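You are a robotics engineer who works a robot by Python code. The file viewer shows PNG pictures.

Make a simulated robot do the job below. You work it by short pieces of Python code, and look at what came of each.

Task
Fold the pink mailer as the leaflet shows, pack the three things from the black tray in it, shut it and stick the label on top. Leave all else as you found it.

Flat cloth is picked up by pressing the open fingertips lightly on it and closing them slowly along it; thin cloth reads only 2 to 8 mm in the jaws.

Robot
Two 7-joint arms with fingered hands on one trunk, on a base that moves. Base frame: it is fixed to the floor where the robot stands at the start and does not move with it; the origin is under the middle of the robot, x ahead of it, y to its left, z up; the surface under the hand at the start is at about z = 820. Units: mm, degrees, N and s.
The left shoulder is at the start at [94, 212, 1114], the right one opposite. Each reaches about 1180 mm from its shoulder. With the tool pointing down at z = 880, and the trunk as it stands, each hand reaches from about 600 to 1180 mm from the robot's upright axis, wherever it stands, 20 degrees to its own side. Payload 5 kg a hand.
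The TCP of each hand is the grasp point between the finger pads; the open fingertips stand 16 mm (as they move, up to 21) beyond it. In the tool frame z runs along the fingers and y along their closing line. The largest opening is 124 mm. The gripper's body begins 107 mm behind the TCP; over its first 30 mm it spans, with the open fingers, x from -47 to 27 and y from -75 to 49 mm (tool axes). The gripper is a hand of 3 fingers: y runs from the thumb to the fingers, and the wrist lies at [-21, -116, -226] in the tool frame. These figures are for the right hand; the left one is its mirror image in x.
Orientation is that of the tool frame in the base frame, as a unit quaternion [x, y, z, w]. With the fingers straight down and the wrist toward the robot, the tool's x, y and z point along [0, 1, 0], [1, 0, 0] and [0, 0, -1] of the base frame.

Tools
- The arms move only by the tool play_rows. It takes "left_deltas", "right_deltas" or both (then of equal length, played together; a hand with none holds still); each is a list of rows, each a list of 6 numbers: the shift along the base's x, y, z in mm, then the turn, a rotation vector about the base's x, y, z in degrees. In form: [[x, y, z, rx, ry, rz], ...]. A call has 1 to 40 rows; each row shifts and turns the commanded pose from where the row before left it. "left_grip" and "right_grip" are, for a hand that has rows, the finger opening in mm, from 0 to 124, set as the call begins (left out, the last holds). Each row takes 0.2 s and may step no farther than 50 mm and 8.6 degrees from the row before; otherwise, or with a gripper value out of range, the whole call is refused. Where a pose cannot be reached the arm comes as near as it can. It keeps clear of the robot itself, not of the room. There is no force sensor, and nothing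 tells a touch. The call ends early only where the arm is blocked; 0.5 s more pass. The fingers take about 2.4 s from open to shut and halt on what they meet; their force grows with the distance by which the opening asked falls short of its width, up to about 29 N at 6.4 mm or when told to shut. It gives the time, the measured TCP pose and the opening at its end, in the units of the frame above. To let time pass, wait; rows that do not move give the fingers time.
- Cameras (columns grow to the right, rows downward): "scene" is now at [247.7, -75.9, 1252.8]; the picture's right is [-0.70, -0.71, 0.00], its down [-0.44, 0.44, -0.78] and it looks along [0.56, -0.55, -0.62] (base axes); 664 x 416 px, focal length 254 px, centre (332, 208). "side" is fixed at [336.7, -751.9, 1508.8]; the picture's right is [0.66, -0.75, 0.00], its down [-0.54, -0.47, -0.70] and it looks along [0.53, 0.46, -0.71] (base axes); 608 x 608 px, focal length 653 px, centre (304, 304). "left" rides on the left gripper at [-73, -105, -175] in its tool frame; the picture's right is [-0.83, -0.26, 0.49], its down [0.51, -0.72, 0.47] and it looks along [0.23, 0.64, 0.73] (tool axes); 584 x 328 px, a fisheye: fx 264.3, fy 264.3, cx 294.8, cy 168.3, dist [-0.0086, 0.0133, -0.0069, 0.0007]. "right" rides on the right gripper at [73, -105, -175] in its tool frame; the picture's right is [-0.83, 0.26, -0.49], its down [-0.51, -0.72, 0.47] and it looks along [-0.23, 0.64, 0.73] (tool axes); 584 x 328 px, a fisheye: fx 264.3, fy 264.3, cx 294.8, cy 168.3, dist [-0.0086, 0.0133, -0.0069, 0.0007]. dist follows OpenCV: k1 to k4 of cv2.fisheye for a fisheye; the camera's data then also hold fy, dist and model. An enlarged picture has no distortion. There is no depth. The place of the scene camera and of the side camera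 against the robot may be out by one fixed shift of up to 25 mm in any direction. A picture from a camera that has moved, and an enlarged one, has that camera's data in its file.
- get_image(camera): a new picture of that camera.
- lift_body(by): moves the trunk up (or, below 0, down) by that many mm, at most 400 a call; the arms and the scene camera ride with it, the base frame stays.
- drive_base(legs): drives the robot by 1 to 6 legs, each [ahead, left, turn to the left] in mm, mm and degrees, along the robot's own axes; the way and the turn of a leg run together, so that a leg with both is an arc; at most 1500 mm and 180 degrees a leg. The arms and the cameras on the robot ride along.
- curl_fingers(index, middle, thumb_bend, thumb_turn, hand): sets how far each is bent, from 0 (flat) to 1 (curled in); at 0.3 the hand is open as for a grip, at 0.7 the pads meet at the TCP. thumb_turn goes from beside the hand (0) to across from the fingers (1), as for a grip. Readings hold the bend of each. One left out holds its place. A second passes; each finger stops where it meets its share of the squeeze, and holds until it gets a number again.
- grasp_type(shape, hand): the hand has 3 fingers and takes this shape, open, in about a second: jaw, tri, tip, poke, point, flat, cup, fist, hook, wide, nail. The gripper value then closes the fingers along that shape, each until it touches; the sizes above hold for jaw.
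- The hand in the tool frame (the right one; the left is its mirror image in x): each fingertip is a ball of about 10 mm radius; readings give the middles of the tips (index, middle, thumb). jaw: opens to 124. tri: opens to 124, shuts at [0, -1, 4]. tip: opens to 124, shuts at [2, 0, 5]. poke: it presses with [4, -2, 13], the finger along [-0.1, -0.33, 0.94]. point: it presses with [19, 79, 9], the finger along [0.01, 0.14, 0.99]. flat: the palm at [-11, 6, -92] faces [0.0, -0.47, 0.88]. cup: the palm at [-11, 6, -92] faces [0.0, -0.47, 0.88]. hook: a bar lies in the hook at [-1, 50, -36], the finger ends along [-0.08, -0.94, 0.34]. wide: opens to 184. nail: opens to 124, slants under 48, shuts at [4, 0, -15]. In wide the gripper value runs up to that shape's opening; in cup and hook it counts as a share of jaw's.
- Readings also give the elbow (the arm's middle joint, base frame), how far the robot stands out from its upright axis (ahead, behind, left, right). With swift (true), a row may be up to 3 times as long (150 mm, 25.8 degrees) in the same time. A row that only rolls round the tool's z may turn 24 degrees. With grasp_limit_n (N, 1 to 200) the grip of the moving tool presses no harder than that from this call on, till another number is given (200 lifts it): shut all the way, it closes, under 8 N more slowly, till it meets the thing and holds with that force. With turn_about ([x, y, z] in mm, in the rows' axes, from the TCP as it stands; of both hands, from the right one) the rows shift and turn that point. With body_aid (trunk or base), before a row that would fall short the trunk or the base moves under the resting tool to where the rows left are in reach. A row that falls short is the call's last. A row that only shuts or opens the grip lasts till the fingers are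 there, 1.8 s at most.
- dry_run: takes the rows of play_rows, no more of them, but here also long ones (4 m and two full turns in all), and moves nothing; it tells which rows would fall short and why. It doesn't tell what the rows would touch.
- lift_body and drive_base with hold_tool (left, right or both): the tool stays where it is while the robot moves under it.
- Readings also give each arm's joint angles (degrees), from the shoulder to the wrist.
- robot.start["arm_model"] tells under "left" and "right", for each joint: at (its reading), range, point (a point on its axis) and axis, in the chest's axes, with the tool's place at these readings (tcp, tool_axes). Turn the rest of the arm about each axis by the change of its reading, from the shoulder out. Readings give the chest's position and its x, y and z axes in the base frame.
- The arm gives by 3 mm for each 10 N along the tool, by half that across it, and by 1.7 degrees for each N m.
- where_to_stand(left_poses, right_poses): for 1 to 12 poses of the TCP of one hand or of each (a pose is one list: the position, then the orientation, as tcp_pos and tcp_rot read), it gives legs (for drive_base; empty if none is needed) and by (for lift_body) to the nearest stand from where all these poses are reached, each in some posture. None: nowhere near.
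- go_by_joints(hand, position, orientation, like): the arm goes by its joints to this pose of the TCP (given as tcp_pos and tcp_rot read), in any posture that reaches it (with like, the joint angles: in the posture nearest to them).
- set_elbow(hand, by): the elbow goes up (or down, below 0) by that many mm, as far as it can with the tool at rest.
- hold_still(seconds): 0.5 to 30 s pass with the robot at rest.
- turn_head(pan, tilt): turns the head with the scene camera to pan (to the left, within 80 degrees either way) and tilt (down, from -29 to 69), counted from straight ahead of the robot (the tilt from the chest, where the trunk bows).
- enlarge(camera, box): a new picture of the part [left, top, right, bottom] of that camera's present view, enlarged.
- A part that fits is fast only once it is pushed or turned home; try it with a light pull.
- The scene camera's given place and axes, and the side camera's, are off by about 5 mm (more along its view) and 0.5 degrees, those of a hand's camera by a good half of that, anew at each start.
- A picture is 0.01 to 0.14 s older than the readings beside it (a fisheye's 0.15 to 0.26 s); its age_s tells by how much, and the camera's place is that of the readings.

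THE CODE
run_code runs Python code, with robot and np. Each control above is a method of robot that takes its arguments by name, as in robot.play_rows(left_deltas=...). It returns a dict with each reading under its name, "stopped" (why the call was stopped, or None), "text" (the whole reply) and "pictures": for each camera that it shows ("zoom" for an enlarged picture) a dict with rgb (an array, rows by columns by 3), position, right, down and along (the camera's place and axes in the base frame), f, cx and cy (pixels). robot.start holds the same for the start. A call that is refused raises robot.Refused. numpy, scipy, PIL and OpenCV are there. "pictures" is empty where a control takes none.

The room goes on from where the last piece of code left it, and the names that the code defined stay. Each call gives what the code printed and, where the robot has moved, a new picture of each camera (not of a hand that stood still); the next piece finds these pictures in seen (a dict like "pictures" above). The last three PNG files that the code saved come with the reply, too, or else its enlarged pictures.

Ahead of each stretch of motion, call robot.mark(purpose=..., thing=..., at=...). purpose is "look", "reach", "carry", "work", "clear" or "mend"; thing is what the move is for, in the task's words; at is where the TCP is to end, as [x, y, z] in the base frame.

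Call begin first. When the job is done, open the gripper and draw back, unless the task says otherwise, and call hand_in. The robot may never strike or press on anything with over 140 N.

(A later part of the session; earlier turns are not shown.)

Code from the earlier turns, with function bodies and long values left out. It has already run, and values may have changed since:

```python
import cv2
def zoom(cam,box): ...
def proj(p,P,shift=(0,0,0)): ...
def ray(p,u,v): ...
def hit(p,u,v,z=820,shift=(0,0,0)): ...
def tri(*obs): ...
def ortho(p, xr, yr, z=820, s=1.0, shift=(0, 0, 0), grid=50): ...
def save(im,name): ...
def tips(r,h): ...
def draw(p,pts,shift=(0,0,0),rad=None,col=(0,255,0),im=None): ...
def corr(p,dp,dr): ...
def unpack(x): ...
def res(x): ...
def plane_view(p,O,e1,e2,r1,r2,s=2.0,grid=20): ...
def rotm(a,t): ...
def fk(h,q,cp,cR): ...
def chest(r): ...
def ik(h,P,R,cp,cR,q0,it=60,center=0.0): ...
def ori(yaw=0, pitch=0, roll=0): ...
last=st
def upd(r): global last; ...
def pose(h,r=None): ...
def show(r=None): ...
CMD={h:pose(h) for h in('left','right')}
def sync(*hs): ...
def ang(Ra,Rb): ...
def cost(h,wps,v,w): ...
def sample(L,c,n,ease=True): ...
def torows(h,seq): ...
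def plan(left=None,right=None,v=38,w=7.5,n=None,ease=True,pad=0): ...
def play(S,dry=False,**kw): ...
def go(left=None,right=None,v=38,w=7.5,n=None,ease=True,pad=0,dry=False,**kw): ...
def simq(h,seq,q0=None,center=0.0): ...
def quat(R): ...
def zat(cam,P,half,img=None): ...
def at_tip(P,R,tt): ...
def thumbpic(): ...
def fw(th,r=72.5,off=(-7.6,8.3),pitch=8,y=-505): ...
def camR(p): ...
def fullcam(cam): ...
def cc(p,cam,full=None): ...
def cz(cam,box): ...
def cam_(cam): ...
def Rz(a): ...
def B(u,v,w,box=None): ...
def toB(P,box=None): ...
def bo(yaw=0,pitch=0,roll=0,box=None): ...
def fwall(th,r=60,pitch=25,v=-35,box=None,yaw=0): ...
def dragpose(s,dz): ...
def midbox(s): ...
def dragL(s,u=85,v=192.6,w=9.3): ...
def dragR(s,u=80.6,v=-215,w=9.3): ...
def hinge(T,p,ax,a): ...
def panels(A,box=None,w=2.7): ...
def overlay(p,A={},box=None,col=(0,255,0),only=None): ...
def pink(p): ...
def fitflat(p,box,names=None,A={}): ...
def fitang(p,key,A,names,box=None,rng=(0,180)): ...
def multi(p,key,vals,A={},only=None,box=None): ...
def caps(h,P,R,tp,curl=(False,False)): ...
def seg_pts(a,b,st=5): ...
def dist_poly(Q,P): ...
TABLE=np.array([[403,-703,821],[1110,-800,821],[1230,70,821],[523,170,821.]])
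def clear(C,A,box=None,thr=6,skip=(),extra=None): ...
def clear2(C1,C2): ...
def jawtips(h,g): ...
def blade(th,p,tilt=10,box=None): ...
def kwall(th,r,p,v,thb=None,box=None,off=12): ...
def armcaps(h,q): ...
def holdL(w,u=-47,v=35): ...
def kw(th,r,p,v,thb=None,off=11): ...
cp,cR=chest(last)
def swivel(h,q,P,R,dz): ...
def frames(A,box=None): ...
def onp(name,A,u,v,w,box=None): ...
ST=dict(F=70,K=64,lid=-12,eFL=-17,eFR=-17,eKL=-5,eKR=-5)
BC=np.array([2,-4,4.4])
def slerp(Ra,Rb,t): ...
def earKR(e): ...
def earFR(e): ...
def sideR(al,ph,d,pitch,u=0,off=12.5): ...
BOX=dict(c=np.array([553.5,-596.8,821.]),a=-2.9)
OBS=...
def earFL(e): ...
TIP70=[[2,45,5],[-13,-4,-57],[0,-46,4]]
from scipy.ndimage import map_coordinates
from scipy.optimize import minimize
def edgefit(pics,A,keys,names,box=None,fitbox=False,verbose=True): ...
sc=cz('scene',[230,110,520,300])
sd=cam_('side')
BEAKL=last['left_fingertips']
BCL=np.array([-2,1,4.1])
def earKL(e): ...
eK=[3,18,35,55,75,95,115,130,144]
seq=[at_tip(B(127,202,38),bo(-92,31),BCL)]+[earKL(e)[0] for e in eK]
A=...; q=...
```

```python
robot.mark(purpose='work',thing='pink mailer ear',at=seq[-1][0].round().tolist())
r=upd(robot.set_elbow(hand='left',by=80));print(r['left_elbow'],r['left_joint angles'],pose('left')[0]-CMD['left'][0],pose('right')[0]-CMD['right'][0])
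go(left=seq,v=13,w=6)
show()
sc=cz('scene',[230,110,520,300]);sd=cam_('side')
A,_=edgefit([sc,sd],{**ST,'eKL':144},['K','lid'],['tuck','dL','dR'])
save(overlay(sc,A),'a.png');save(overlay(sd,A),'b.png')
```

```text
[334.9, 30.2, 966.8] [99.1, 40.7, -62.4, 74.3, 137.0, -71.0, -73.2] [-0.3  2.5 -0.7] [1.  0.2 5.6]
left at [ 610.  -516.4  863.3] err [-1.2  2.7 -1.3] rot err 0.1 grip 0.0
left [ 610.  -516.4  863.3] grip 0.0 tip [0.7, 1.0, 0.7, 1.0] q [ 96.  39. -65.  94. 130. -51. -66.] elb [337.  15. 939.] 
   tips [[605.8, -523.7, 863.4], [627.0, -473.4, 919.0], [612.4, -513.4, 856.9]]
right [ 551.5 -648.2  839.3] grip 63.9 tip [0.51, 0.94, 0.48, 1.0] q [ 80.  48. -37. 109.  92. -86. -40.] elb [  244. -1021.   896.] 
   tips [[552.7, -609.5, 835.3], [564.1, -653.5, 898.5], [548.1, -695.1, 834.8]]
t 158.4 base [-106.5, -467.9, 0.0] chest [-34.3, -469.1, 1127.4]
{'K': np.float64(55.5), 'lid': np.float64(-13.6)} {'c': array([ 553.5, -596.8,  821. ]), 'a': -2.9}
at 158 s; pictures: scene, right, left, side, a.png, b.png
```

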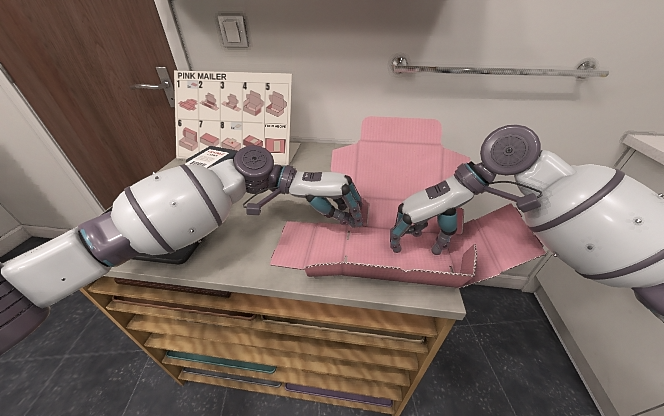

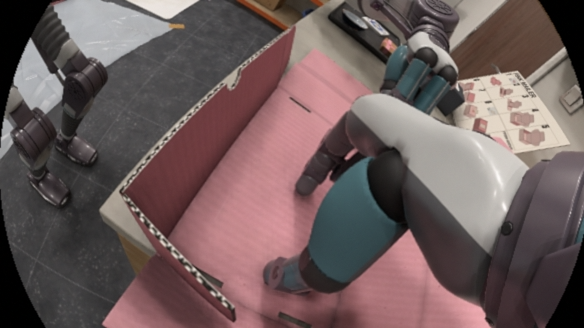

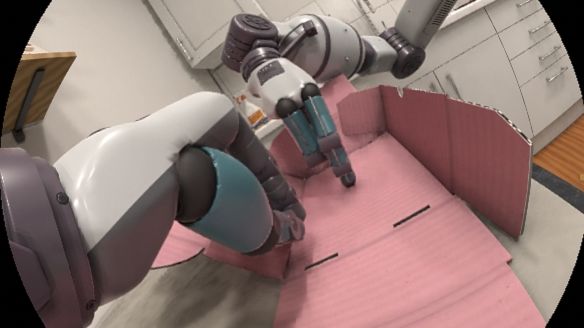

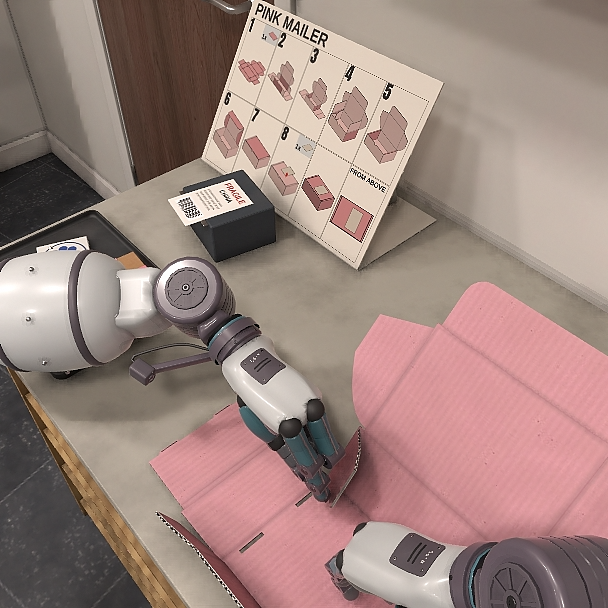

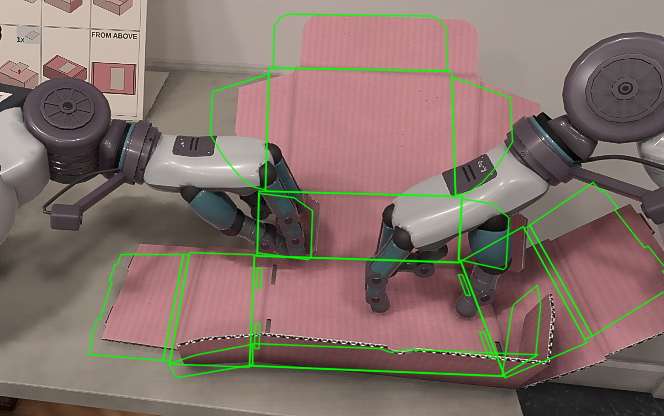

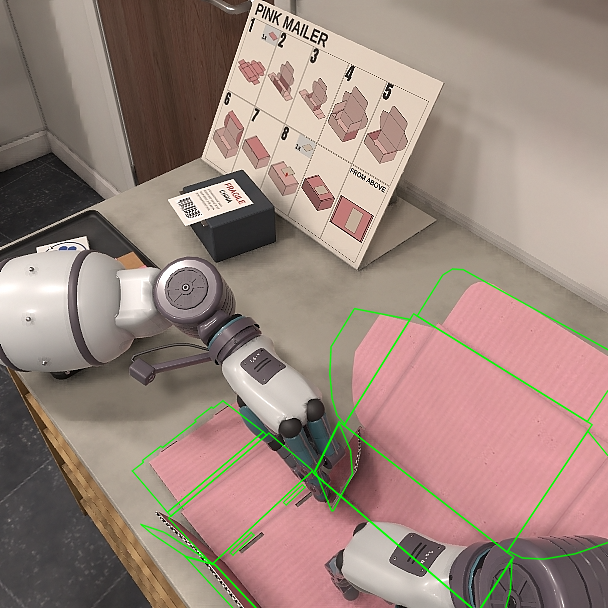

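```python
sc=cz('scene',[230,110,560,316])
b0=dict(c=np.array([555,-608,821.]),a=-7)
A,b1=edgefit([sc,sd],{**ST,'eKL':144,'K':52,'lid':-15},['K','lid'],['tuck','dL','iL','oL'],box=b0,fitbox=True)
A,_=edgefit([sc,cam_('left')],A,['F','eFL'],['F','eFL'],box=b1)
save(overlay(sc,A,b1),'a.png');save(overlay(sd,A,b1),'b.png');save(np.vstack([overlay(cam_('left'),A,b1),overlay(cam_('right'),A,b1)]),'c.png')
print([toB(t,b1) for t in tips(last,'left')],[toB(t,b1) for t in tips(last,'right')],toB(TABLE[0],b1),toB(TABLE[1],b1))
```

```text
{'K': np.float64(56.3), 'lid': np.float64(-14.1)} {'c': array([ 551.3, -607.8,  821. ]), 'a': np.float64(-7.581817157010846)}
{'F': np.float64(71.1), 'eFL': np.float64(-9.9)} {'c': array([ 551.3, -607.8,  821. ]), 'a': np.float64(-7.581817157010846)}
[array([42.9, 90.6, 42.4]), array([ 57.3, 143.2,  98. ]), array([ 48.1, 101.7,  35.9])] [array([ 1.7, -1.5, 14.3]), array([ 18.8, -43.6,  77.5]), array([  8.3, -86.9,  13.8])] [-134.4 -113.9    0. ] [ 579.2 -116.8    0. ]
at 158 s; pictures: a.png, b.png, c.png
```

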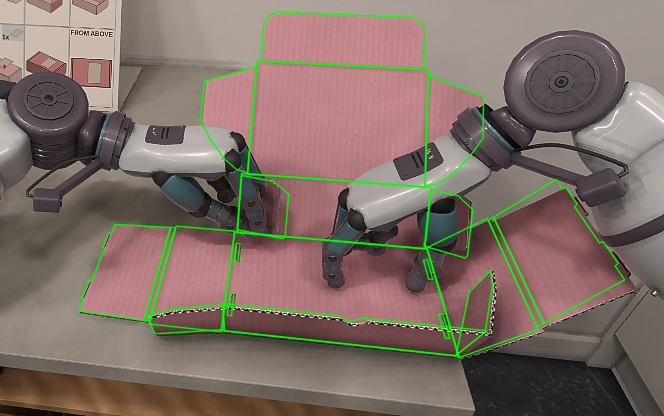

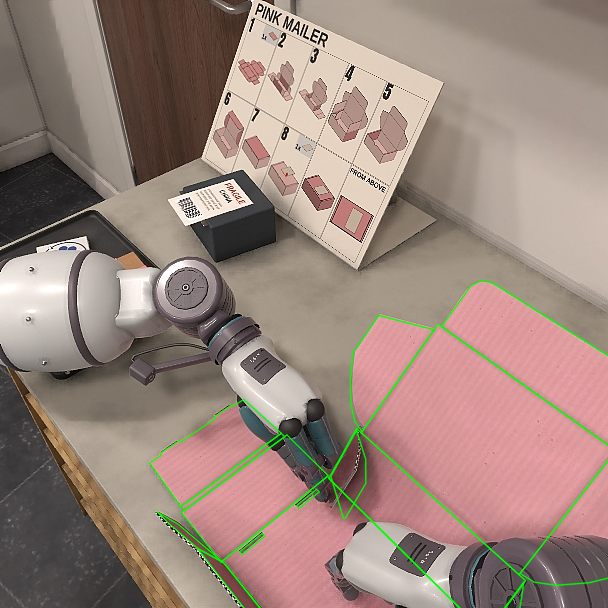

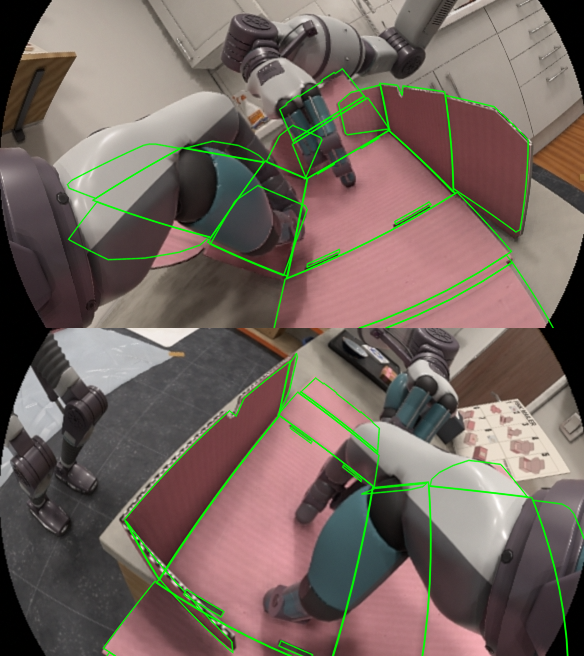

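```python
BOX=dict(c=np.array([551.3,-607.8,821.]),a=-7.6);ST.update(K=56,lid=-14,F=70,eFL=-10)
sync()
pr,Rr=CMD['right']
go(right=[(pr+[0,0,-5.5],Rr)],n=2,ease=False);print(last['right_fingertips'],last['right_bend'])
def earKL(e):
    A={**ST,'eKL':e}
    return at_tip(onp('eKL',A,76.5+np.interp(e,[0,35,75,115,144],[54,46,34,22,16]),114.5+56,-12.5),bo(-90,36),BCL),A
go(left=[earKL(135)[0],earKL(145)[0]],v=8,ease=False)
show()
sc=cz('scene',[230,110,560,316]);sd=cam_('side')
A,b1=edgefit([sc,sd],{**ST,'eKL':144},['K','lid'],['tuck','dL','iL','oL'],fitbox=True)
save(overlay(sc,A,b1),'a.png');save(overlay(sd,A,b1),'b.png')
```

```text
right at [ 551.6 -648.4  839.2] err [ 0.1 -0.2  5.4] rot err 0.2 grip 64.0
[[0.8, 38.7, 4.2], [-13.0, -4.4, -59.2], [1.5, -46.7, 3.9]] [0.5, 0.94, 0.49, 1.0]
left at [ 613.1 -536.2  862. ] err [ 0.3 -0.7 -0.7] rot err 0.4 grip 0.0
left [ 613.1 -536.2  862. ] grip 0.0 tip [0.7, 1.0, 0.7, 1.0] q [ 97.  36. -66.  90. 131. -54. -68.] elb [350.  -8. 940.] 
   tips [[608.5, -543.3, 862.1], [631.7, -494.0, 917.8], [615.7, -533.3, 855.6]]
right [ 551.7 -648.5  839.1] grip 64.1 tip [0.5, 0.94, 0.49, 1.0] q [ 80.  48. -37. 109.  92. -86. -40.] elb [  244. -1021.   896.] 
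   tips [[553.2, -608.2, 835.3], [564.2, -653.8, 898.3], [547.9, -695.1, 835.0]]
t 160.7 base [-106.5, -467.9, 0.0] chest [-35.6, -469.6, 1126.4]
{'K': np.float64(55.8), 'lid': np.float64(-13.6)} {'c': array([ 551.6, -607.3,  821. ]), 'a': np.float64(-7.598954389430037)}
at 161 s; pictures: scene, left, side, a.png, b.png
```

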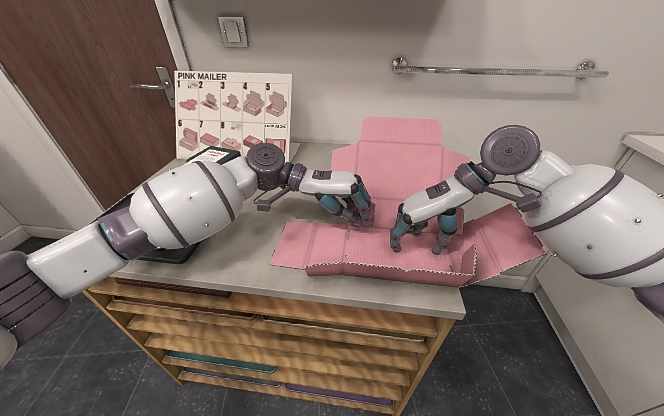

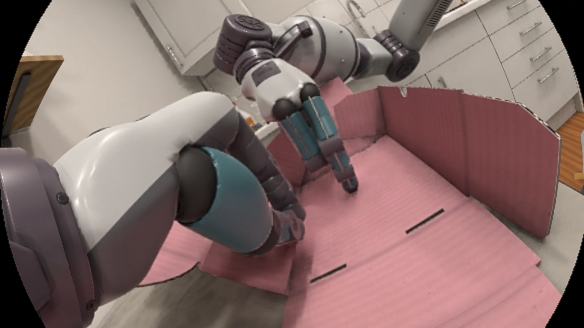

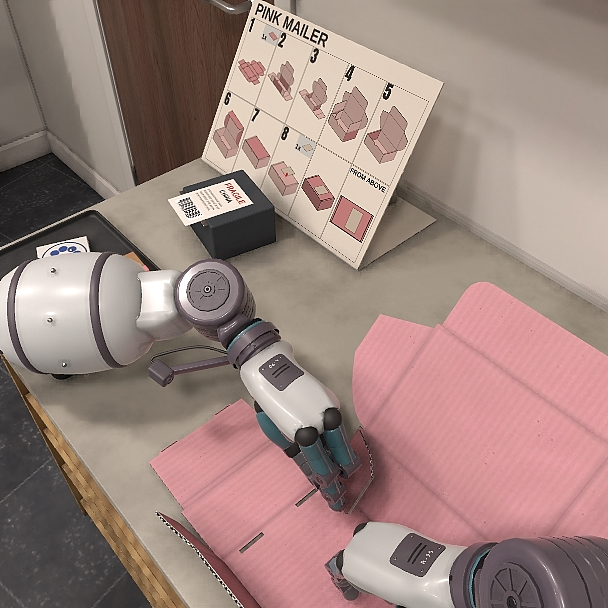

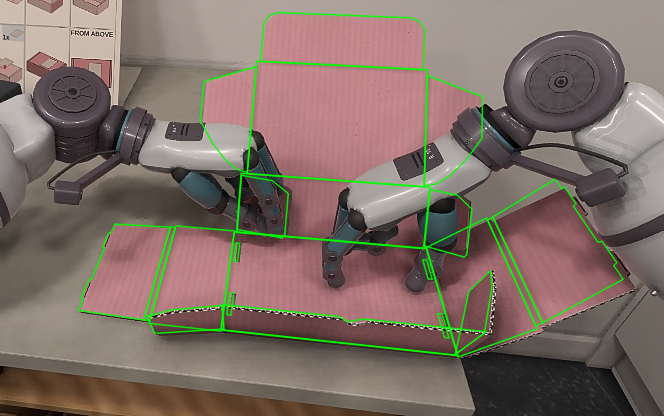

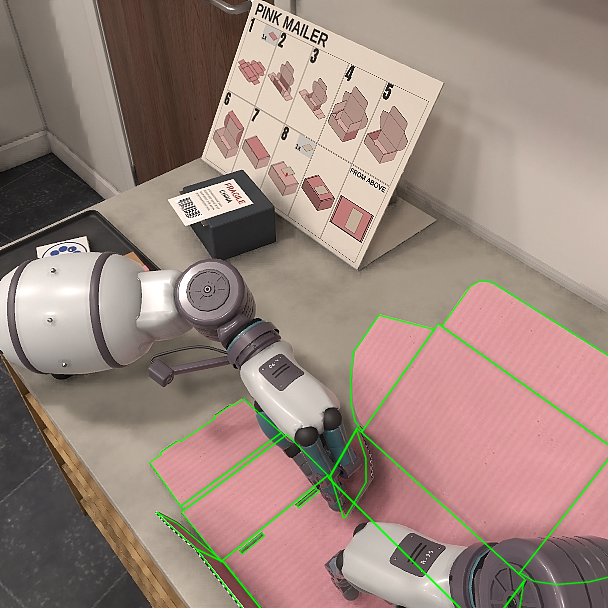

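```python
ST.update(eKL=72)
def earFL(e):
    dF=np.interp(e,[0,45,90,145],[0,3,0,-2]);A={**ST,'F':ST['F']+dF,'eFL':e}
    return at_tip(onp('eFL',A,-76.5-np.interp(e,[-20,40,145],[40,30,20]),114.5+56,-np.interp(e,[-25,40],[17,12.5])),bo(np.interp(e,[-20,60,145],[-78,-86,-90]),35),BCL),A
eF=[-22,-2,15,35,55,75,95,115,130,143]
way=[earKL(e)[0] for e in(120,95,70,55)]+[at_tip(B(30,205,55),bo(-88,35),BCL),at_tip(B(-105,212,42),bo(-80,35),BCL),at_tip(B(-133,200,30),bo(-78,35),BCL)]
S=plan(left=way+[earFL(-22)[0]],v=27);S2=plan(left=[earFL(e)[0] for e in eF],v=13)
q=np.array(last['left_joint angles']);bad=False
for P,R in S['left'][5:-1:2]:
    q=ik('left',P,R,cp,cR,q)[0];c=clear(caps('left',P,R,BEAKL)+armcaps('left',q),ST,thr=6,extra=OBS);print(np.round(q),c)
    bad|=any(v<0 and k.split('-')[1] in('tray','disp','table','leaflet') for k,v in c.items())
for e in eF:
    (P,R),A=earFL(e);q=ik('left',P,R,cp,cR,q)[0];C=caps('left',P,R,BEAKL);c=clear(C+armcaps('left',q),A,thr=3,extra=OBS)
    d=clear2(C,caps('right',*pose('right'),last['right_fingertips']))[0];print(e,c,d)
    bad|=d<15 or any(v<0 and k.split('-')[1] in('tray','disp','table','leaflet') for k,v in c.items())
if not bad:
    robot.mark(purpose='reach',thing='pink mailer ear',at=earFL(-22)[0][0].round().tolist());play(S)
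    robot.mark(purpose='work',thing='pink mailer ear',at=earFL(143)[0][0].round().tolist());go(left=[earFL(e)[0] for e in eF[1:]],v=13,w=6)
    sc=cz('scene',[230,110,560,316]);sd=cam_('side')
    A,b1=edgefit([sc,sd],{**ST,'eFL':143},['K','lid'],['tuck','dL','iL','oL'],fitbox=True)
    save(overlay(sc,A,b1),'a.png');save(overlay(sd,A,b1),'b.png')
```

```text
[ 96.  44. -63.  91. 136. -60. -72.] {}
[ 93.  51. -62.  99. 135. -56. -70.] {}
[ 90.  57. -62. 108. 135. -49. -68.] {}
[ 87.  63. -62. 117. 134. -43. -67.] {}
[ 85.  66. -64. 124. 130. -36. -64.] {}
-22 {'index2-eFL': -1, 'index3-eFL': 1, 'indextip-eFL': 3, 'thumb2-eFL': -3, 'thumbtip-eFL': -3} 161
-2 {'index2-eFL': -3, 'index3-eFL': -1, 'indextip-eFL': 1, 'thumbtip-eFL': 2} 159
15 {'index2-eFL': -3, 'index3-eFL': -2, 'indextip-eFL': 0, 'middle2-eFL': 2, 'middle3-eFL': 3} 154
35 {'index2-eFL': -2, 'index3-eFL': -2, 'indextip-eFL': 0} 143
55 {'index2-eFL': -2, 'index3-eFL': -1, 'indextip-eFL': -1} 128
75 {'index2-eFL': 0, 'index3-eFL': 0, 'indextip-eFL': -3} 110
95 {'index2-eFL': 1, 'index3-eFL': 2, 'indextip-eFL': -3} 90
115 {'index2-eFL': 3, 'indextip-eFL': -3} 72
130 {'indextip-eFL': -3} 61
143 {'indextip-eFL': -2} 51
left at [ 449.2 -430.5  850. ] err [-0.3 -0.9  0.2] rot err 0.5 grip 0.0
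left at [ 523.1 -523.2  858.5] err [ 1.2 -1.4 -2.1] rot err 0.5 grip 0.0
{'K': np.float64(55.5), 'lid': np.float64(-13.1)} {'c': array([ 551.3, -607.3,  821. ]), 'a': np.float64(-7.644770528731573)}
at 168 s; pictures: scene, left, side, a.png, b.png
```

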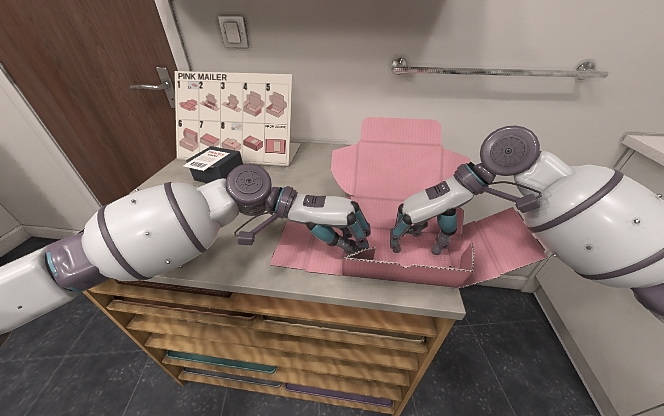

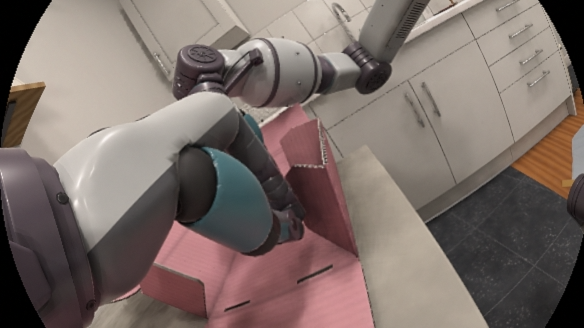

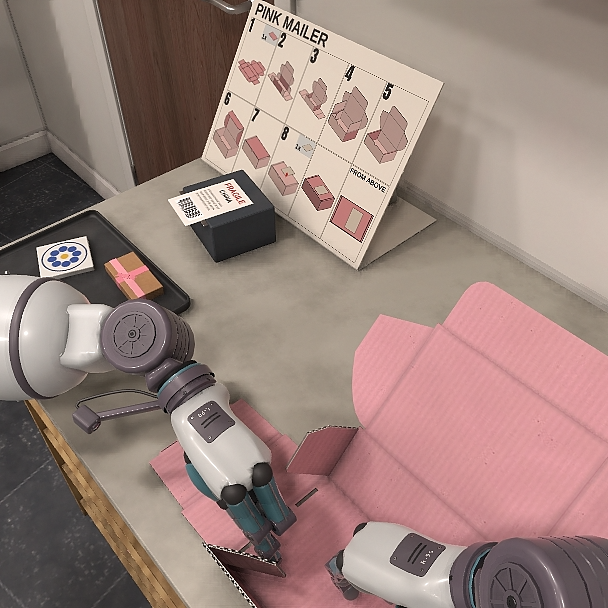

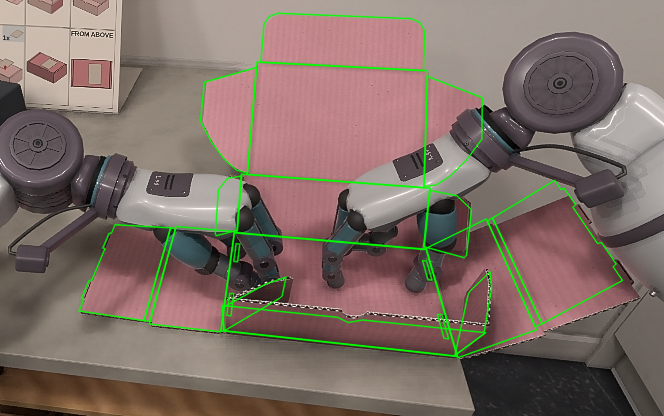

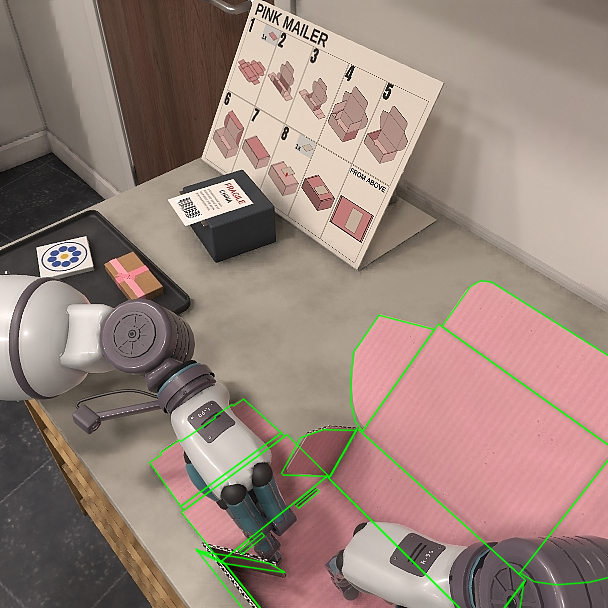

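```python
BOX=dict(c=np.array([551.3,-607.4,821.]),a=-7.6);ST.update(K=55.5,lid=-13,eFL=72)
RV=bo(0,0,-62)
way=[earFL(e)[0] for e in(120,95,70,55)]+[at_tip(B(-25,185,60),bo(-80,38,-8),BCL),(B(5,190,80),RV)]
S=plan(left=way,v=25);play(S,dry=True)
for (P,R),(q,e,m,el) in list(zip(S['left'],simq('left',S['left'])))[4::3]:
    print(np.round(q),el.round(),clear(caps('left',P,R,BEAKL)+armcaps('left',q),ST,thr=8,extra=OBS))
WIDE=[[-9,102,-19],[16,102,-19],[0,-102,-19]]
print(clear(caps('left',B(5,190,80),RV,WIDE),ST,thr=25,extra=OBS))
```

```text
every row is in reach
left fingertips at the last pose, as now bent (base frame): [[587.0, -428.0, 902.0], [588.0, -353.0, 922.0], [576.0, -422.0, 898.0]]
[ 91.  53. -63. 108. 133. -48. -63.] [252. 104. 955.] {}
[ 91.  55. -64. 107. 137. -41. -49.] [239. 117. 964.] {}
[ 94.  59. -70. 110. 135. -29. -29.] [228. 133. 986.] {}
[106.  62. -85. 114. 129. -16.  -1.] [ 228.  146. 1035.] {}
[ 136.   59. -121.  118.  121.    1.   34.] [ 253.  136. 1151.] {}
{}
at 170 s; pictures: scene, side
```

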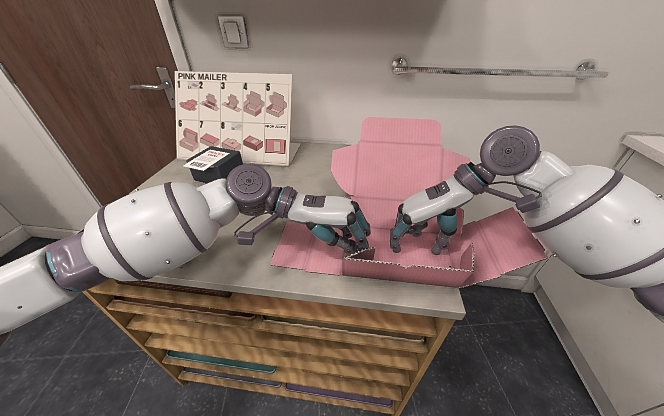

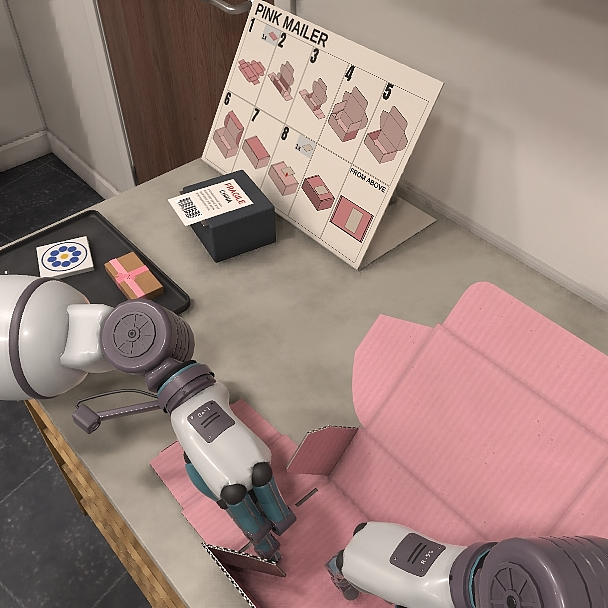

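```python
robot.mark(purpose='reach',thing='pink mailer walls',at=B(5,190,80).round().tolist())
play(S,left_grip=0)
r=upd(robot.grasp_type(shape='wide',hand='left'));show();print(last['left_fingertips'],last['left_bend'])
print([toB(t) for t in tips(last,'left')])
sc=cz('scene',[230,110,560,316]);sd=cam_('side');lc=cam_('left')
A,_=edgefit([sc,lc],ST,['F','eFL'],['F','eFL'])
save(overlay(sc,A),'a.png');save(overlay(sd,A),'b.png');save(overlay(lc,A),'c.png')
```

```text
left at [ 582.  -420.8  900.9] err [ 0.6 -1.1 -0.1] rot err 0.4 grip 0.0
left [ 582.3 -420.7  901.2] grip 174.7 wide [0.16, 0.21, 0.0, 1.0] q [ 141.   57. -128.  119.  130.    4.   30.] elb [ 263.  132. 1176.] 
   tips [[681.5, -423.3, 915.8], [675.8, -413.2, 894.0], [486.5, -395.0, 905.3]]
right [ 551.7 -648.4  839.1] grip 64.3 tip [0.5, 0.94, 0.49, 1.0] q [ 80.  48. -37. 109.  92. -85. -40.] elb [  244. -1022.   902.] 
   tips [[553.2, -608.1, 835.3], [564.2, -653.7, 898.3], [548.2, -694.4, 835.7]]
t 175.0 base [-106.4, -467.9, 0.0] chest [-34.4, -469.6, 1127.6]
[[-8.0, 98.7, -16.1], [15.5, 91.7, -13.9], [2.6, -98.3, -13.4]] [0.16, 0.21, 0.0, 1.0]
[array([104.7, 199.7,  94.8]), array([ 97.7, 208.9,  73. ]), array([-92.3, 202. ,  84.3])]
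{'F': np.float64(75.5), 'eFL': np.float64(84.4)} {'c': array([ 551.3, -607.4,  821. ]), 'a': -7.6}
at 175 s; pictures: scene, left, side, a.png, b.png, c.png
```

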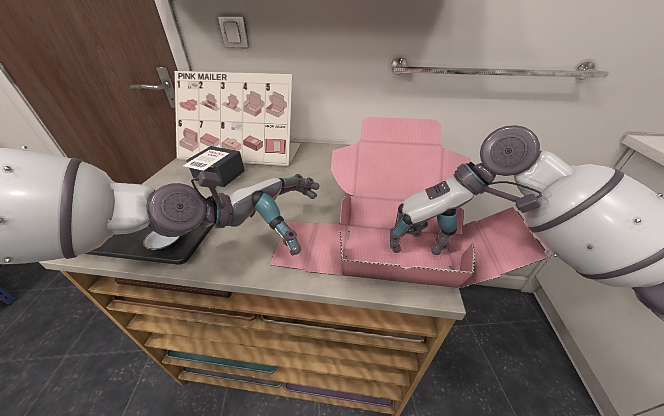

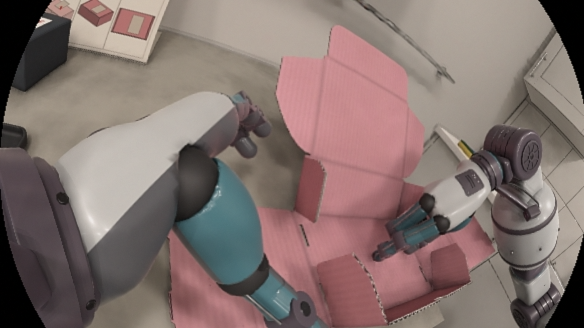

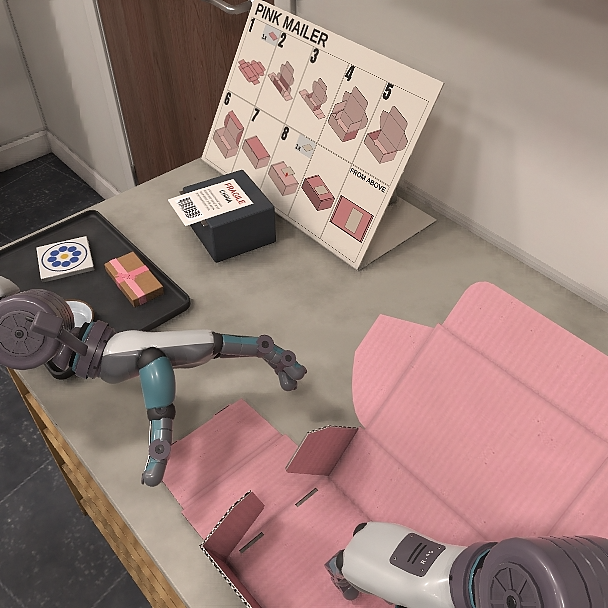

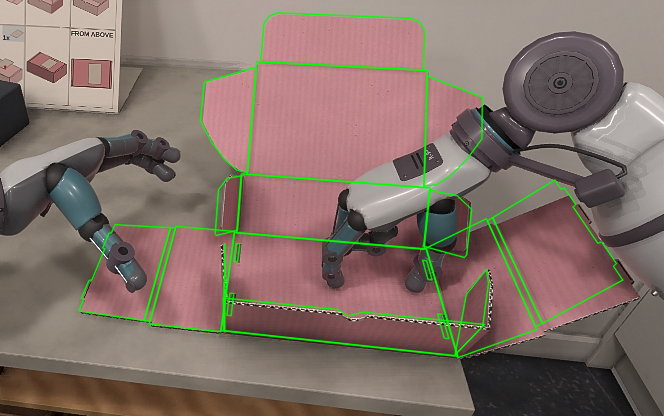

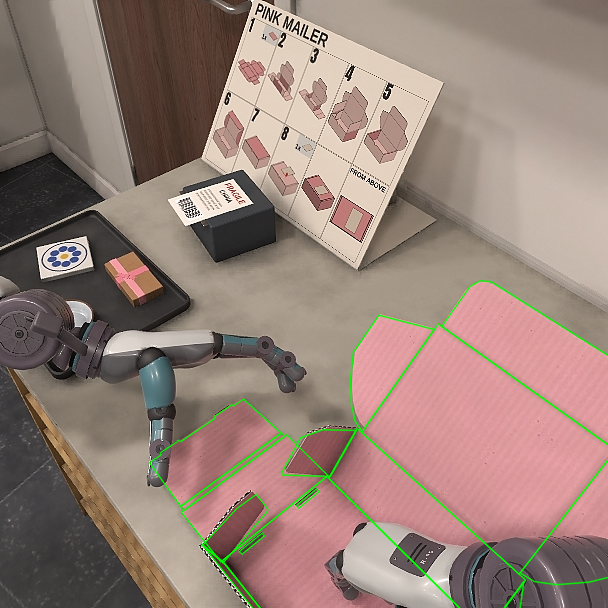

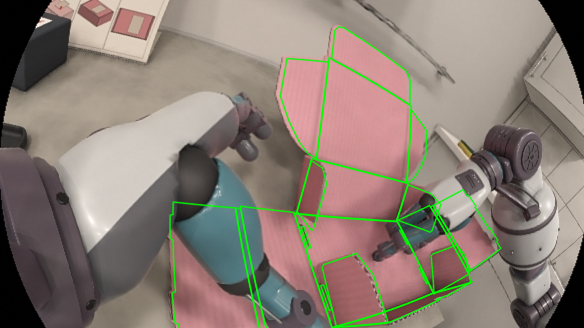

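```python
import inspect
print(ST, BOX)
show()
print(list(last.keys()))
```

```text
{'F': 70, 'K': 55.5, 'lid': -13, 'eFL': 72, 'eFR': 72, 'eKL': 72, 'eKR': 70, 'oR': 45, 'sR': 5, 'iR': 5} {'c': array([ 551.3, -607.4,  821. ]), 'a': -7.6}
left [ 582.3 -420.7  901.2] grip 174.7 wide [0.16, 0.21, 0.0, 1.0] q [ 141.   57. -128.  119.  130.    4.   30.] elb [ 263.  132. 1176.] 
   tips [[681.5, -423.3, 915.8], [675.8, -413.2, 894.0], [486.5, -395.0, 905.3]]
right [ 551.7 -648.4  839.1] grip 64.3 tip [0.5, 0.94, 0.49, 1.0] q [ 80.  48. -37. 109.  92. -85. -40.] elb [  244. -1022.   902.] 
   tips [[553.2, -608.1, 835.3], [564.2, -653.7, 898.3], [548.2, -694.4, 835.7]]
t 175.0 base [-106.4, -467.9, 0.0] chest [-34.4, -469.6, 1127.6]
['stopped', 'text', 'time_s', 'left_tcp_pos', 'left_tcp_rot', 'left_grip_width', 'left_shape', 'left_bend', 'left_fingertips', 'left_joint angles', 'left_elbow', 'right_tcp_pos', 'right_tcp_rot', 'right_grip_width', 'right_shape', 'right_bend', 'right_fingertips', 'right_joint angles', 'right_elbow', 'trunk travel left (down, up)', 'robot x, y, heading', 'stands out', 'chest position', 'chest axes', 'head pan, tilt', 'pictures']
at 175 s; pictures: none, as the robot has not moved
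```

```python
print(CMD)
ps={c:cam_(c) for c in ['scene','side','left','right']}
print({c:(p['rgb'].shape, list(p.keys())) for c,p in ps.items()})
```

```text
{'left': (array([ 581.4, -419.7,  901. ]), array([[ 0.1,  1. , -0.1],
       [ 0.5, -0.1, -0.9],
       [-0.9, -0. , -0.5]])), 'right': (array([ 551.5, -648.2,  833.8]), array([[-1. ,  0.1,  0. ],
       [ 0.1,  1. ,  0. ],
       [-0. ,  0. , -1. ]]))}
{'scene': ((416, 664, 3), ['position', 'right', 'down', 'along', 'f', 'cx', 'cy', 'age_s', 'rgb', 'raw', 'cam', 'Rfull']), 'side': ((608, 608, 3), ['position', 'right', 'down', 'along', 'f', 'cx', 'cy', 'age_s', 'rgb', 'raw', 'cam', 'Rfull']), 'left': ((328, 584, 3), ['position', 'right', 'down', 'along', 'f', 'cx', 'cy', 'fy', 'dist', 'model', 'age_s', 'rgb', 'raw', 'cam', 'Rfull']), 'right': ((328, 584, 3), ['position', 'right', 'down', 'along', 'f', 'cx', 'cy', 'fy', 'dist', 'model', 'age_s', 'rgb', 'raw', 'cam', 'Rfull'])}
at 175 s; pictures: none, as the robot has not moved
```

```python
ST.update(F=75,K=55.5,lid=-13,eFL=84,eKL=72,eFR=72,eKR=70,oR=45,sR=5,iR=5)
z=cz('scene',[230,110,560,316])
save(z['rgb'],'a.png');save(overlay(z,ST),'b.png')
im=np.vstack([overlay(ps['left'],ST),overlay(ps['right'],ST)]);save(cv2.resize(im,None,fx=1.6,fy=1.6),'c.png')
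```

```text
at 175 s; pictures: a.png, b.png, c.png
```

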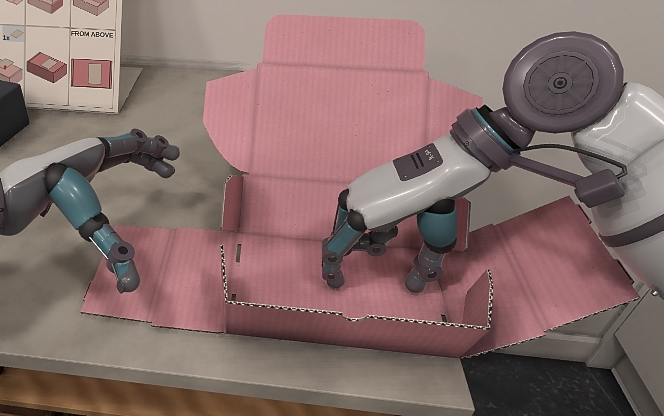

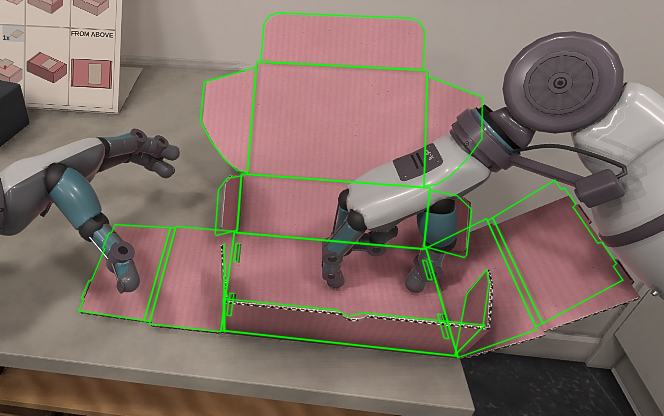

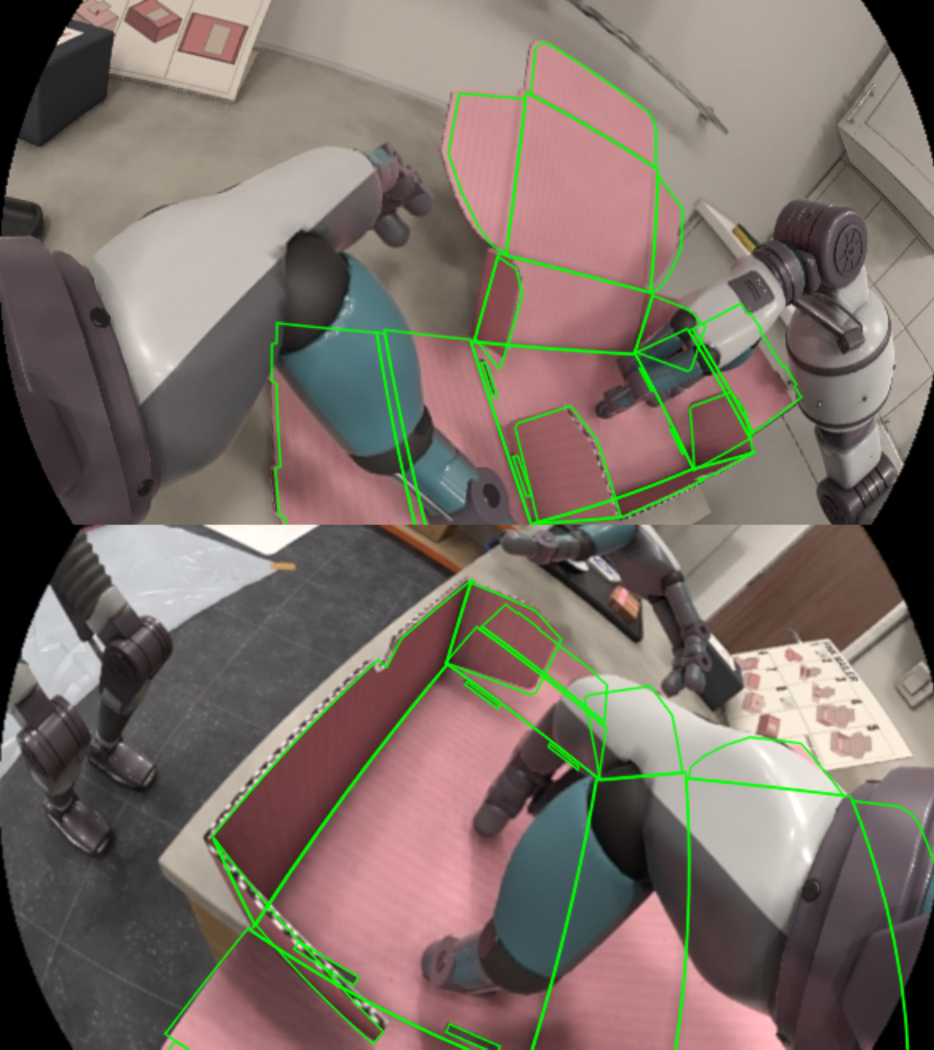

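```python
print(WIDE, TIP70, BC)
a,b=edgefit([z],{**ST,'oR':33},['oR'],['oR','sR','iR'])
ST['oR']=a['oR']
P,R=pose('left');tp=np.array(last['left_fingertips'] if False else tips(last,'left'))
print(last['left_fingertips'],[toB(t).round(1) for t in tp])
zl=zat('left',B(0,130,40),110);save(zl['rgb'],'a.png')
zs=zat('scene',B(0,260,70),70);save(zs['rgb'],'b.png')
```

```text
[[-9, 102, -19], [16, 102, -19], [0, -102, -19]] [[2, 45, 5], [-13, -4, -57], [0, -46, 4]] [ 2.  -4.   4.4]
{'oR': np.float64(36.1)} {'c': array([ 551.3, -607.4,  821. ]), 'a': -7.6}
[[-8.0, 98.7, -16.1], [15.5, 91.7, -13.9], [2.6, -98.3, -13.4]] [array([104.7, 199.7,  94.8]), array([ 97.7, 208.9,  73. ]), array([-92.3, 202. ,  84.3])]
at 175 s; pictures: a.png, b.png
```

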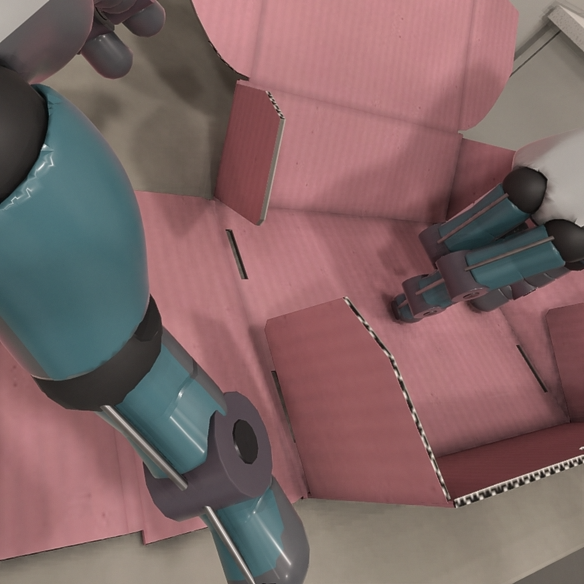

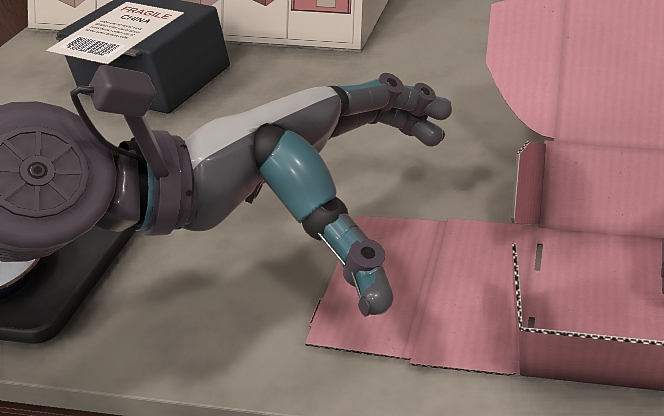

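```python
sync('left')
WL=np.array(WIDE,float);W152=np.array([[-8,86,-9],[16,86,-9],[0,-87,-8]],float)
def chk(h,P,R,tp,A,thr=8,skip=()):
    return clear(caps(h,P,R,tp),A,thr=thr,skip=skip)
for roll in(-62,-70):
  for v,w in((90,36),(97,36),(97,30),(100,40)):
    R=bo(0,0,roll);P=B(0,v,w)
    print(roll,v,w,[toB(P+R@t).round(0).tolist() for t in W152],chk('left',P,R,W152,{**ST,'F':90,'K':90,'eFL':90,'eKL':80}))
print()
for roll in(-62,-70):
  for yaw in(-10,-15):
    R=bo(yaw,0,roll);P=at_tip(B(124,98,40),R,WL[0])
    print(roll,yaw,toB(P).round(0),[toB(P+R@t).round(0).tolist() for t in WL],chk('left',P,R,WL,ST))
    P=at_tip(B(101,98,42),R,WL[0])
    print('   ',toB(P).round(0),[toB(P+R@t).round(0).tolist() for t in WL],chk('left',P,R,WL,{**ST,'K':72}))
```

```text
-62 90 36 [[86.0, 94.0, 47.0], [86.0, 105.0, 26.0], [-87.0, 97.0, 40.0]] {'index1-dL': 6, 'index2-K': -6, 'index2-lid': 8, 'index2-eKL': -6, 'index2-dL': 4, 'index3-K': -5, 'index3-eKL': -5, 'indextip-K': -3, 'indextip-eKL': -3, 'middle2-K': 0, 'middle2-eKL': 0, 'middle3-K': 1, 'middle3-eKL': 0, 'middletip-K': -3, 'middletip-eKL': -2, 'thumb2-F': -10, 'thumb2-eFL': -10, 'thumbtip-F': -9, 'thumbtip-eFL': -9}
-62 97 36 [[86.0, 101.0, 47.0], [86.0, 112.0, 26.0], [-87.0, 104.0, 40.0]] {'index2-K': -3, 'index2-eKL': -3, 'index2-dL': 7, 'index3-K': -3, 'index3-eKL': -3, 'indextip-K': -3, 'indextip-eKL': -2, 'middle2-K': 6, 'middle2-eKL': 6, 'middle3-K': 7, 'middle3-eKL': 6, 'middletip-K': -2, 'middletip-eKL': -1, 'thumb2-F': -3, 'thumb2-eFL': -3, 'thumbtip-F': -7, 'thumbtip-eFL': -7}
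-62 97 30 [[86.0, 101.0, 41.0], [86.0, 112.0, 20.0], [-87.0, 104.0, 34.0]] {'index2-K': -3, 'index2-eKL': -3, 'index3-K': -3, 'index3-eKL': -3, 'indextip-K': -3, 'indextip-eKL': -2, 'middle2-K': 6, 'middle2-eKL': 6, 'middle3-K': 7, 'middle3-eKL': 6, 'middletip-K': -2, 'middletip-eKL': -1, 'thumb2-F': -3, 'thumb2-eFL': -3, 'thumbtip-F': -7, 'thumbtip-eFL': -7}
-62 100 40 [[86.0, 104.0, 51.0], [86.0, 115.0, 30.0], [-87.0, 107.0, 44.0]] {'index2-K': -1, 'index2-eKL': -1, 'index2-dL': 6, 'index3-K': -1, 'index3-eKL': -1, 'index3-dL': 8, 'indextip-K': -3, 'indextip-eKL': -2, 'middletip-K': -2, 'middletip-eKL': -1, 'thumb2-F': 0, 'thumb2-eFL': 0, 'thumbtip-F': -6, 'thumbtip-eFL': -5}
-70 90 36 [[86.0, 96.0, 47.0], [86.0, 104.0, 24.0], [-87.0, 98.0, 39.0]] {'index2-K': -5, 'index2-eKL': -5, 'index3-K': -5, 'index3-eKL': -5, 'indextip-K': -3, 'indextip-eKL': -3, 'middle2-K': 0, 'middle2-eKL': 0, 'middle3-K': 0, 'middle3-eKL': 0, 'middletip-K': -3, 'middletip-eKL': -2, 'thumb2-F': -8, 'thumb2-eFL': -8, 'thumbtip-F': -9, 'thumbtip-eFL': -8}
-70 97 36 [[86.0, 103.0, 47.0], [86.0, 111.0, 24.0], [-87.0, 105.0, 39.0]] {'index2-K': -1, 'index2-eKL': -1, 'index3-K': -1, 'index3-eKL': -1, 'indextip-K': -3, 'indextip-eKL': -2, 'middle2-K': 6, 'middle2-eKL': 6, 'middle3-K': 7, 'middle3-eKL': 6, 'middletip-K': -2, 'middletip-eKL': -2, 'thumb2-F': -1, 'thumb2-eFL': -1, 'thumbtip-F': -6, 'thumbtip-eFL': -6}
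-70 97 30 [[86.0, 103.0, 41.0], [86.0, 111.0, 18.0], [-87.0, 105.0, 33.0]] {'index2-K': -1, 'index2-eKL': -1, 'index3-K': -1, 'index3-eKL': -1, 'indextip-K': -3, 'indextip-eKL': -2, 'middle2-K': 6, 'middle2-eKL': 6, 'middle3-K': 7, 'middle3-eKL': 6, 'middletip-K': -2, 'middletip-eKL': -2, 'thumb2-F': -1, 'thumb2-eFL': -1, 'thumbtip-F': -6, 'thumbtip-eFL': -6}
-70 100 40 [[86.0, 106.0, 51.0], [86.0, 114.0, 28.0], [-87.0, 108.0, 43.0]] {'index2-K': 1, 'index2-eKL': 1, 'index3-K': 2, 'index3-eKL': 2, 'indextip-K': -2, 'indextip-eKL': -2, 'middletip-K': -2, 'middletip-eKL': -1, 'thumb2-F': 2, 'thumb2-eFL': 1, 'thumbtip-F': -6, 'thumbtip-eFL': -5}

Traceback (most recent call last):
  File "code89", line 14, in <module>
    print(roll,yaw,toB(P).round(0),[toB(P+R@t).round(0).tolist() for t in WL],chk('left',P,R,WL,ST))
                   ~~~^^^
  File "code32", line 9, in toB
    b=box or BOX;return Rz(b['a']).T@(np.array(P,float)-b['c'])
                                      ~~~~~~~~^^^^^^^^^
ValueError: setting an array element with a sequence. The requested array has an inhomogeneous shape after 2 dimensions. The detected shape was (2, 3) + inhomogeneous part.
at 175 s; pictures: none, as the robot has not moved
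```

```python
for roll in(-62,-68):
  for yaw in(-10,-15):
    R=bo(yaw,0,roll);P,_=at_tip(B(126,100,40),R,WL[0])
    print(roll,yaw,toB(P).round(0),[toB(P+R@t).round(0).tolist() for t in WL],chk('left',P,R,WL,ST))
    P,_=at_tip(B(99,100,42),R,WL[0])
    print('   ',toB(P).round(0),[toB(P+R@t).round(0).tolist() for t in WL],chk('left',P,R,WL,{**ST,'K':72}))
  R=bo(0,0,roll);P=B(-3,96,34)
  print('   f',toB(P).round(0),[toB(P+R@t).round(0).tolist() for t in WL],chk('left',P,R,WL,{**ST,'K':72}))
```

```text
-62 -10 [ 23. 105.  23.] [[126.0, 100.0, 40.0], [128.0, 112.0, 18.0], [-74.0, 140.0, 32.0]] {'index2-K': -2, 'index2-lid': 6, 'index2-eKL': -1, 'index2-dL': 1, 'index3-K': -1, 'index3-lid': 6, 'index3-eKL': -1, 'index3-dL': 3, 'indextip-K': 1, 'indextip-lid': 7, 'indextip-eKL': 1, 'indextip-dL': 5}
    [ -4. 105.  25.] [[99.0, 100.0, 42.0], [101.0, 112.0, 20.0], [-101.0, 140.0, 34.0]] {'index2-K': -7, 'index2-eKL': -8, 'index3-K': -7, 'index3-eKL': -7, 'indextip-K': -7, 'indextip-eKL': -6, 'middle2-K': 7, 'middle2-eKL': 7, 'middle3-K': 8, 'middle3-eKL': 7, 'middletip-K': 5, 'middletip-eKL': 5}
-62 -15 [ 24. 114.  23.] [[126.0, 100.0, 40.0], [129.0, 111.0, 18.0], [-70.0, 157.0, 32.0]] {'index2-K': 0, 'index2-lid': 6, 'index2-eKL': 0, 'index2-dL': 1, 'index3-K': 0, 'index3-lid': 7, 'index3-eKL': 0, 'index3-dL': 3, 'indextip-K': 2, 'indextip-lid': 8, 'indextip-eKL': 2, 'indextip-dL': 5}
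    [ -3. 114.  25.] [[99.0, 100.0, 42.0], [102.0, 111.0, 20.0], [-97.0, 157.0, 34.0]] {'index2-K': -6, 'index2-eKL': -6, 'index3-K': -6, 'index3-eKL': -6, 'indextip-K': -6, 'indextip-eKL': -5, 'middletip-K': 6, 'middletip-eKL': 7}
   f [-3. 96. 34.] [[99.0, 109.0, 51.0], [99.0, 120.0, 29.0], [-105.0, 113.0, 43.0]] {'index2-K': 0, 'index2-eKL': -2, 'index2-dL': 7, 'index3-K': 1, 'index3-eKL': -2, 'index3-dL': 7, 'indextip-K': -7, 'indextip-eKL': -7, 'middletip-K': 3, 'middletip-eKL': 3, 'thumbtip-F': 4, 'thumbtip-eFL': 4}
-68 -10 [ 23. 104.  25.] [[126.0, 100.0, 40.0], [128.0, 109.0, 17.0], [-74.0, 139.0, 32.0]] {'index2-K': 0, 'index2-lid': 8, 'index2-eKL': 0, 'index2-dL': 4, 'index3-K': 1, 'index3-eKL': 1, 'index3-dL': 5, 'indextip-K': 3, 'indextip-eKL': 3, 'indextip-dL': 7, 'middletip-table': 7}
    [ -4. 104.  27.] [[99.0, 100.0, 42.0], [101.0, 109.0, 19.0], [-101.0, 139.0, 34.0]] {'index2-K': -6, 'index2-eKL': -6, 'index3-K': -6, 'index3-eKL': -6, 'indextip-K': -6, 'indextip-eKL': -6, 'middle2-K': 6, 'middle2-eKL': 6, 'middle3-K': 7, 'middle3-eKL': 7, 'middletip-K': 5, 'middletip-eKL': 5}
-68 -15 [ 24. 113.  25.] [[126.0, 100.0, 40.0], [128.0, 109.0, 17.0], [-70.0, 156.0, 32.0]] {'index2-K': 1, 'index2-eKL': 2, 'index2-dL': 4, 'index3-K': 2, 'index3-eKL': 2, 'index3-dL': 5, 'indextip-K': 4, 'indextip-eKL': 4, 'indextip-dL': 7, 'middletip-table': 7}
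    [ -3. 113.  27.] [[99.0, 100.0, 42.0], [101.0, 109.0, 19.0], [-97.0, 156.0, 34.0]] {'index2-K': -5, 'index2-eKL': -5, 'index3-K': -4, 'index3-eKL': -5, 'indextip-K': -5, 'indextip-eKL': -5, 'middle2-eKL': 8, 'middletip-K': 6, 'middletip-eKL': 6}
   f [-3. 96. 34.] [[99.0, 110.0, 49.0], [99.0, 120.0, 26.0], [-105.0, 114.0, 41.0]] {'index2-K': 3, 'index2-eKL': 1, 'index3-K': 3, 'index3-eKL': 1, 'indextip-K': -7, 'indextip-eKL': -6, 'middletip-K': 3, 'middletip-eKL': 4, 'thumbtip-F': 4, 'thumbtip-eFL': 5}
at 175 s; pictures: none, as the robot has not moved
```

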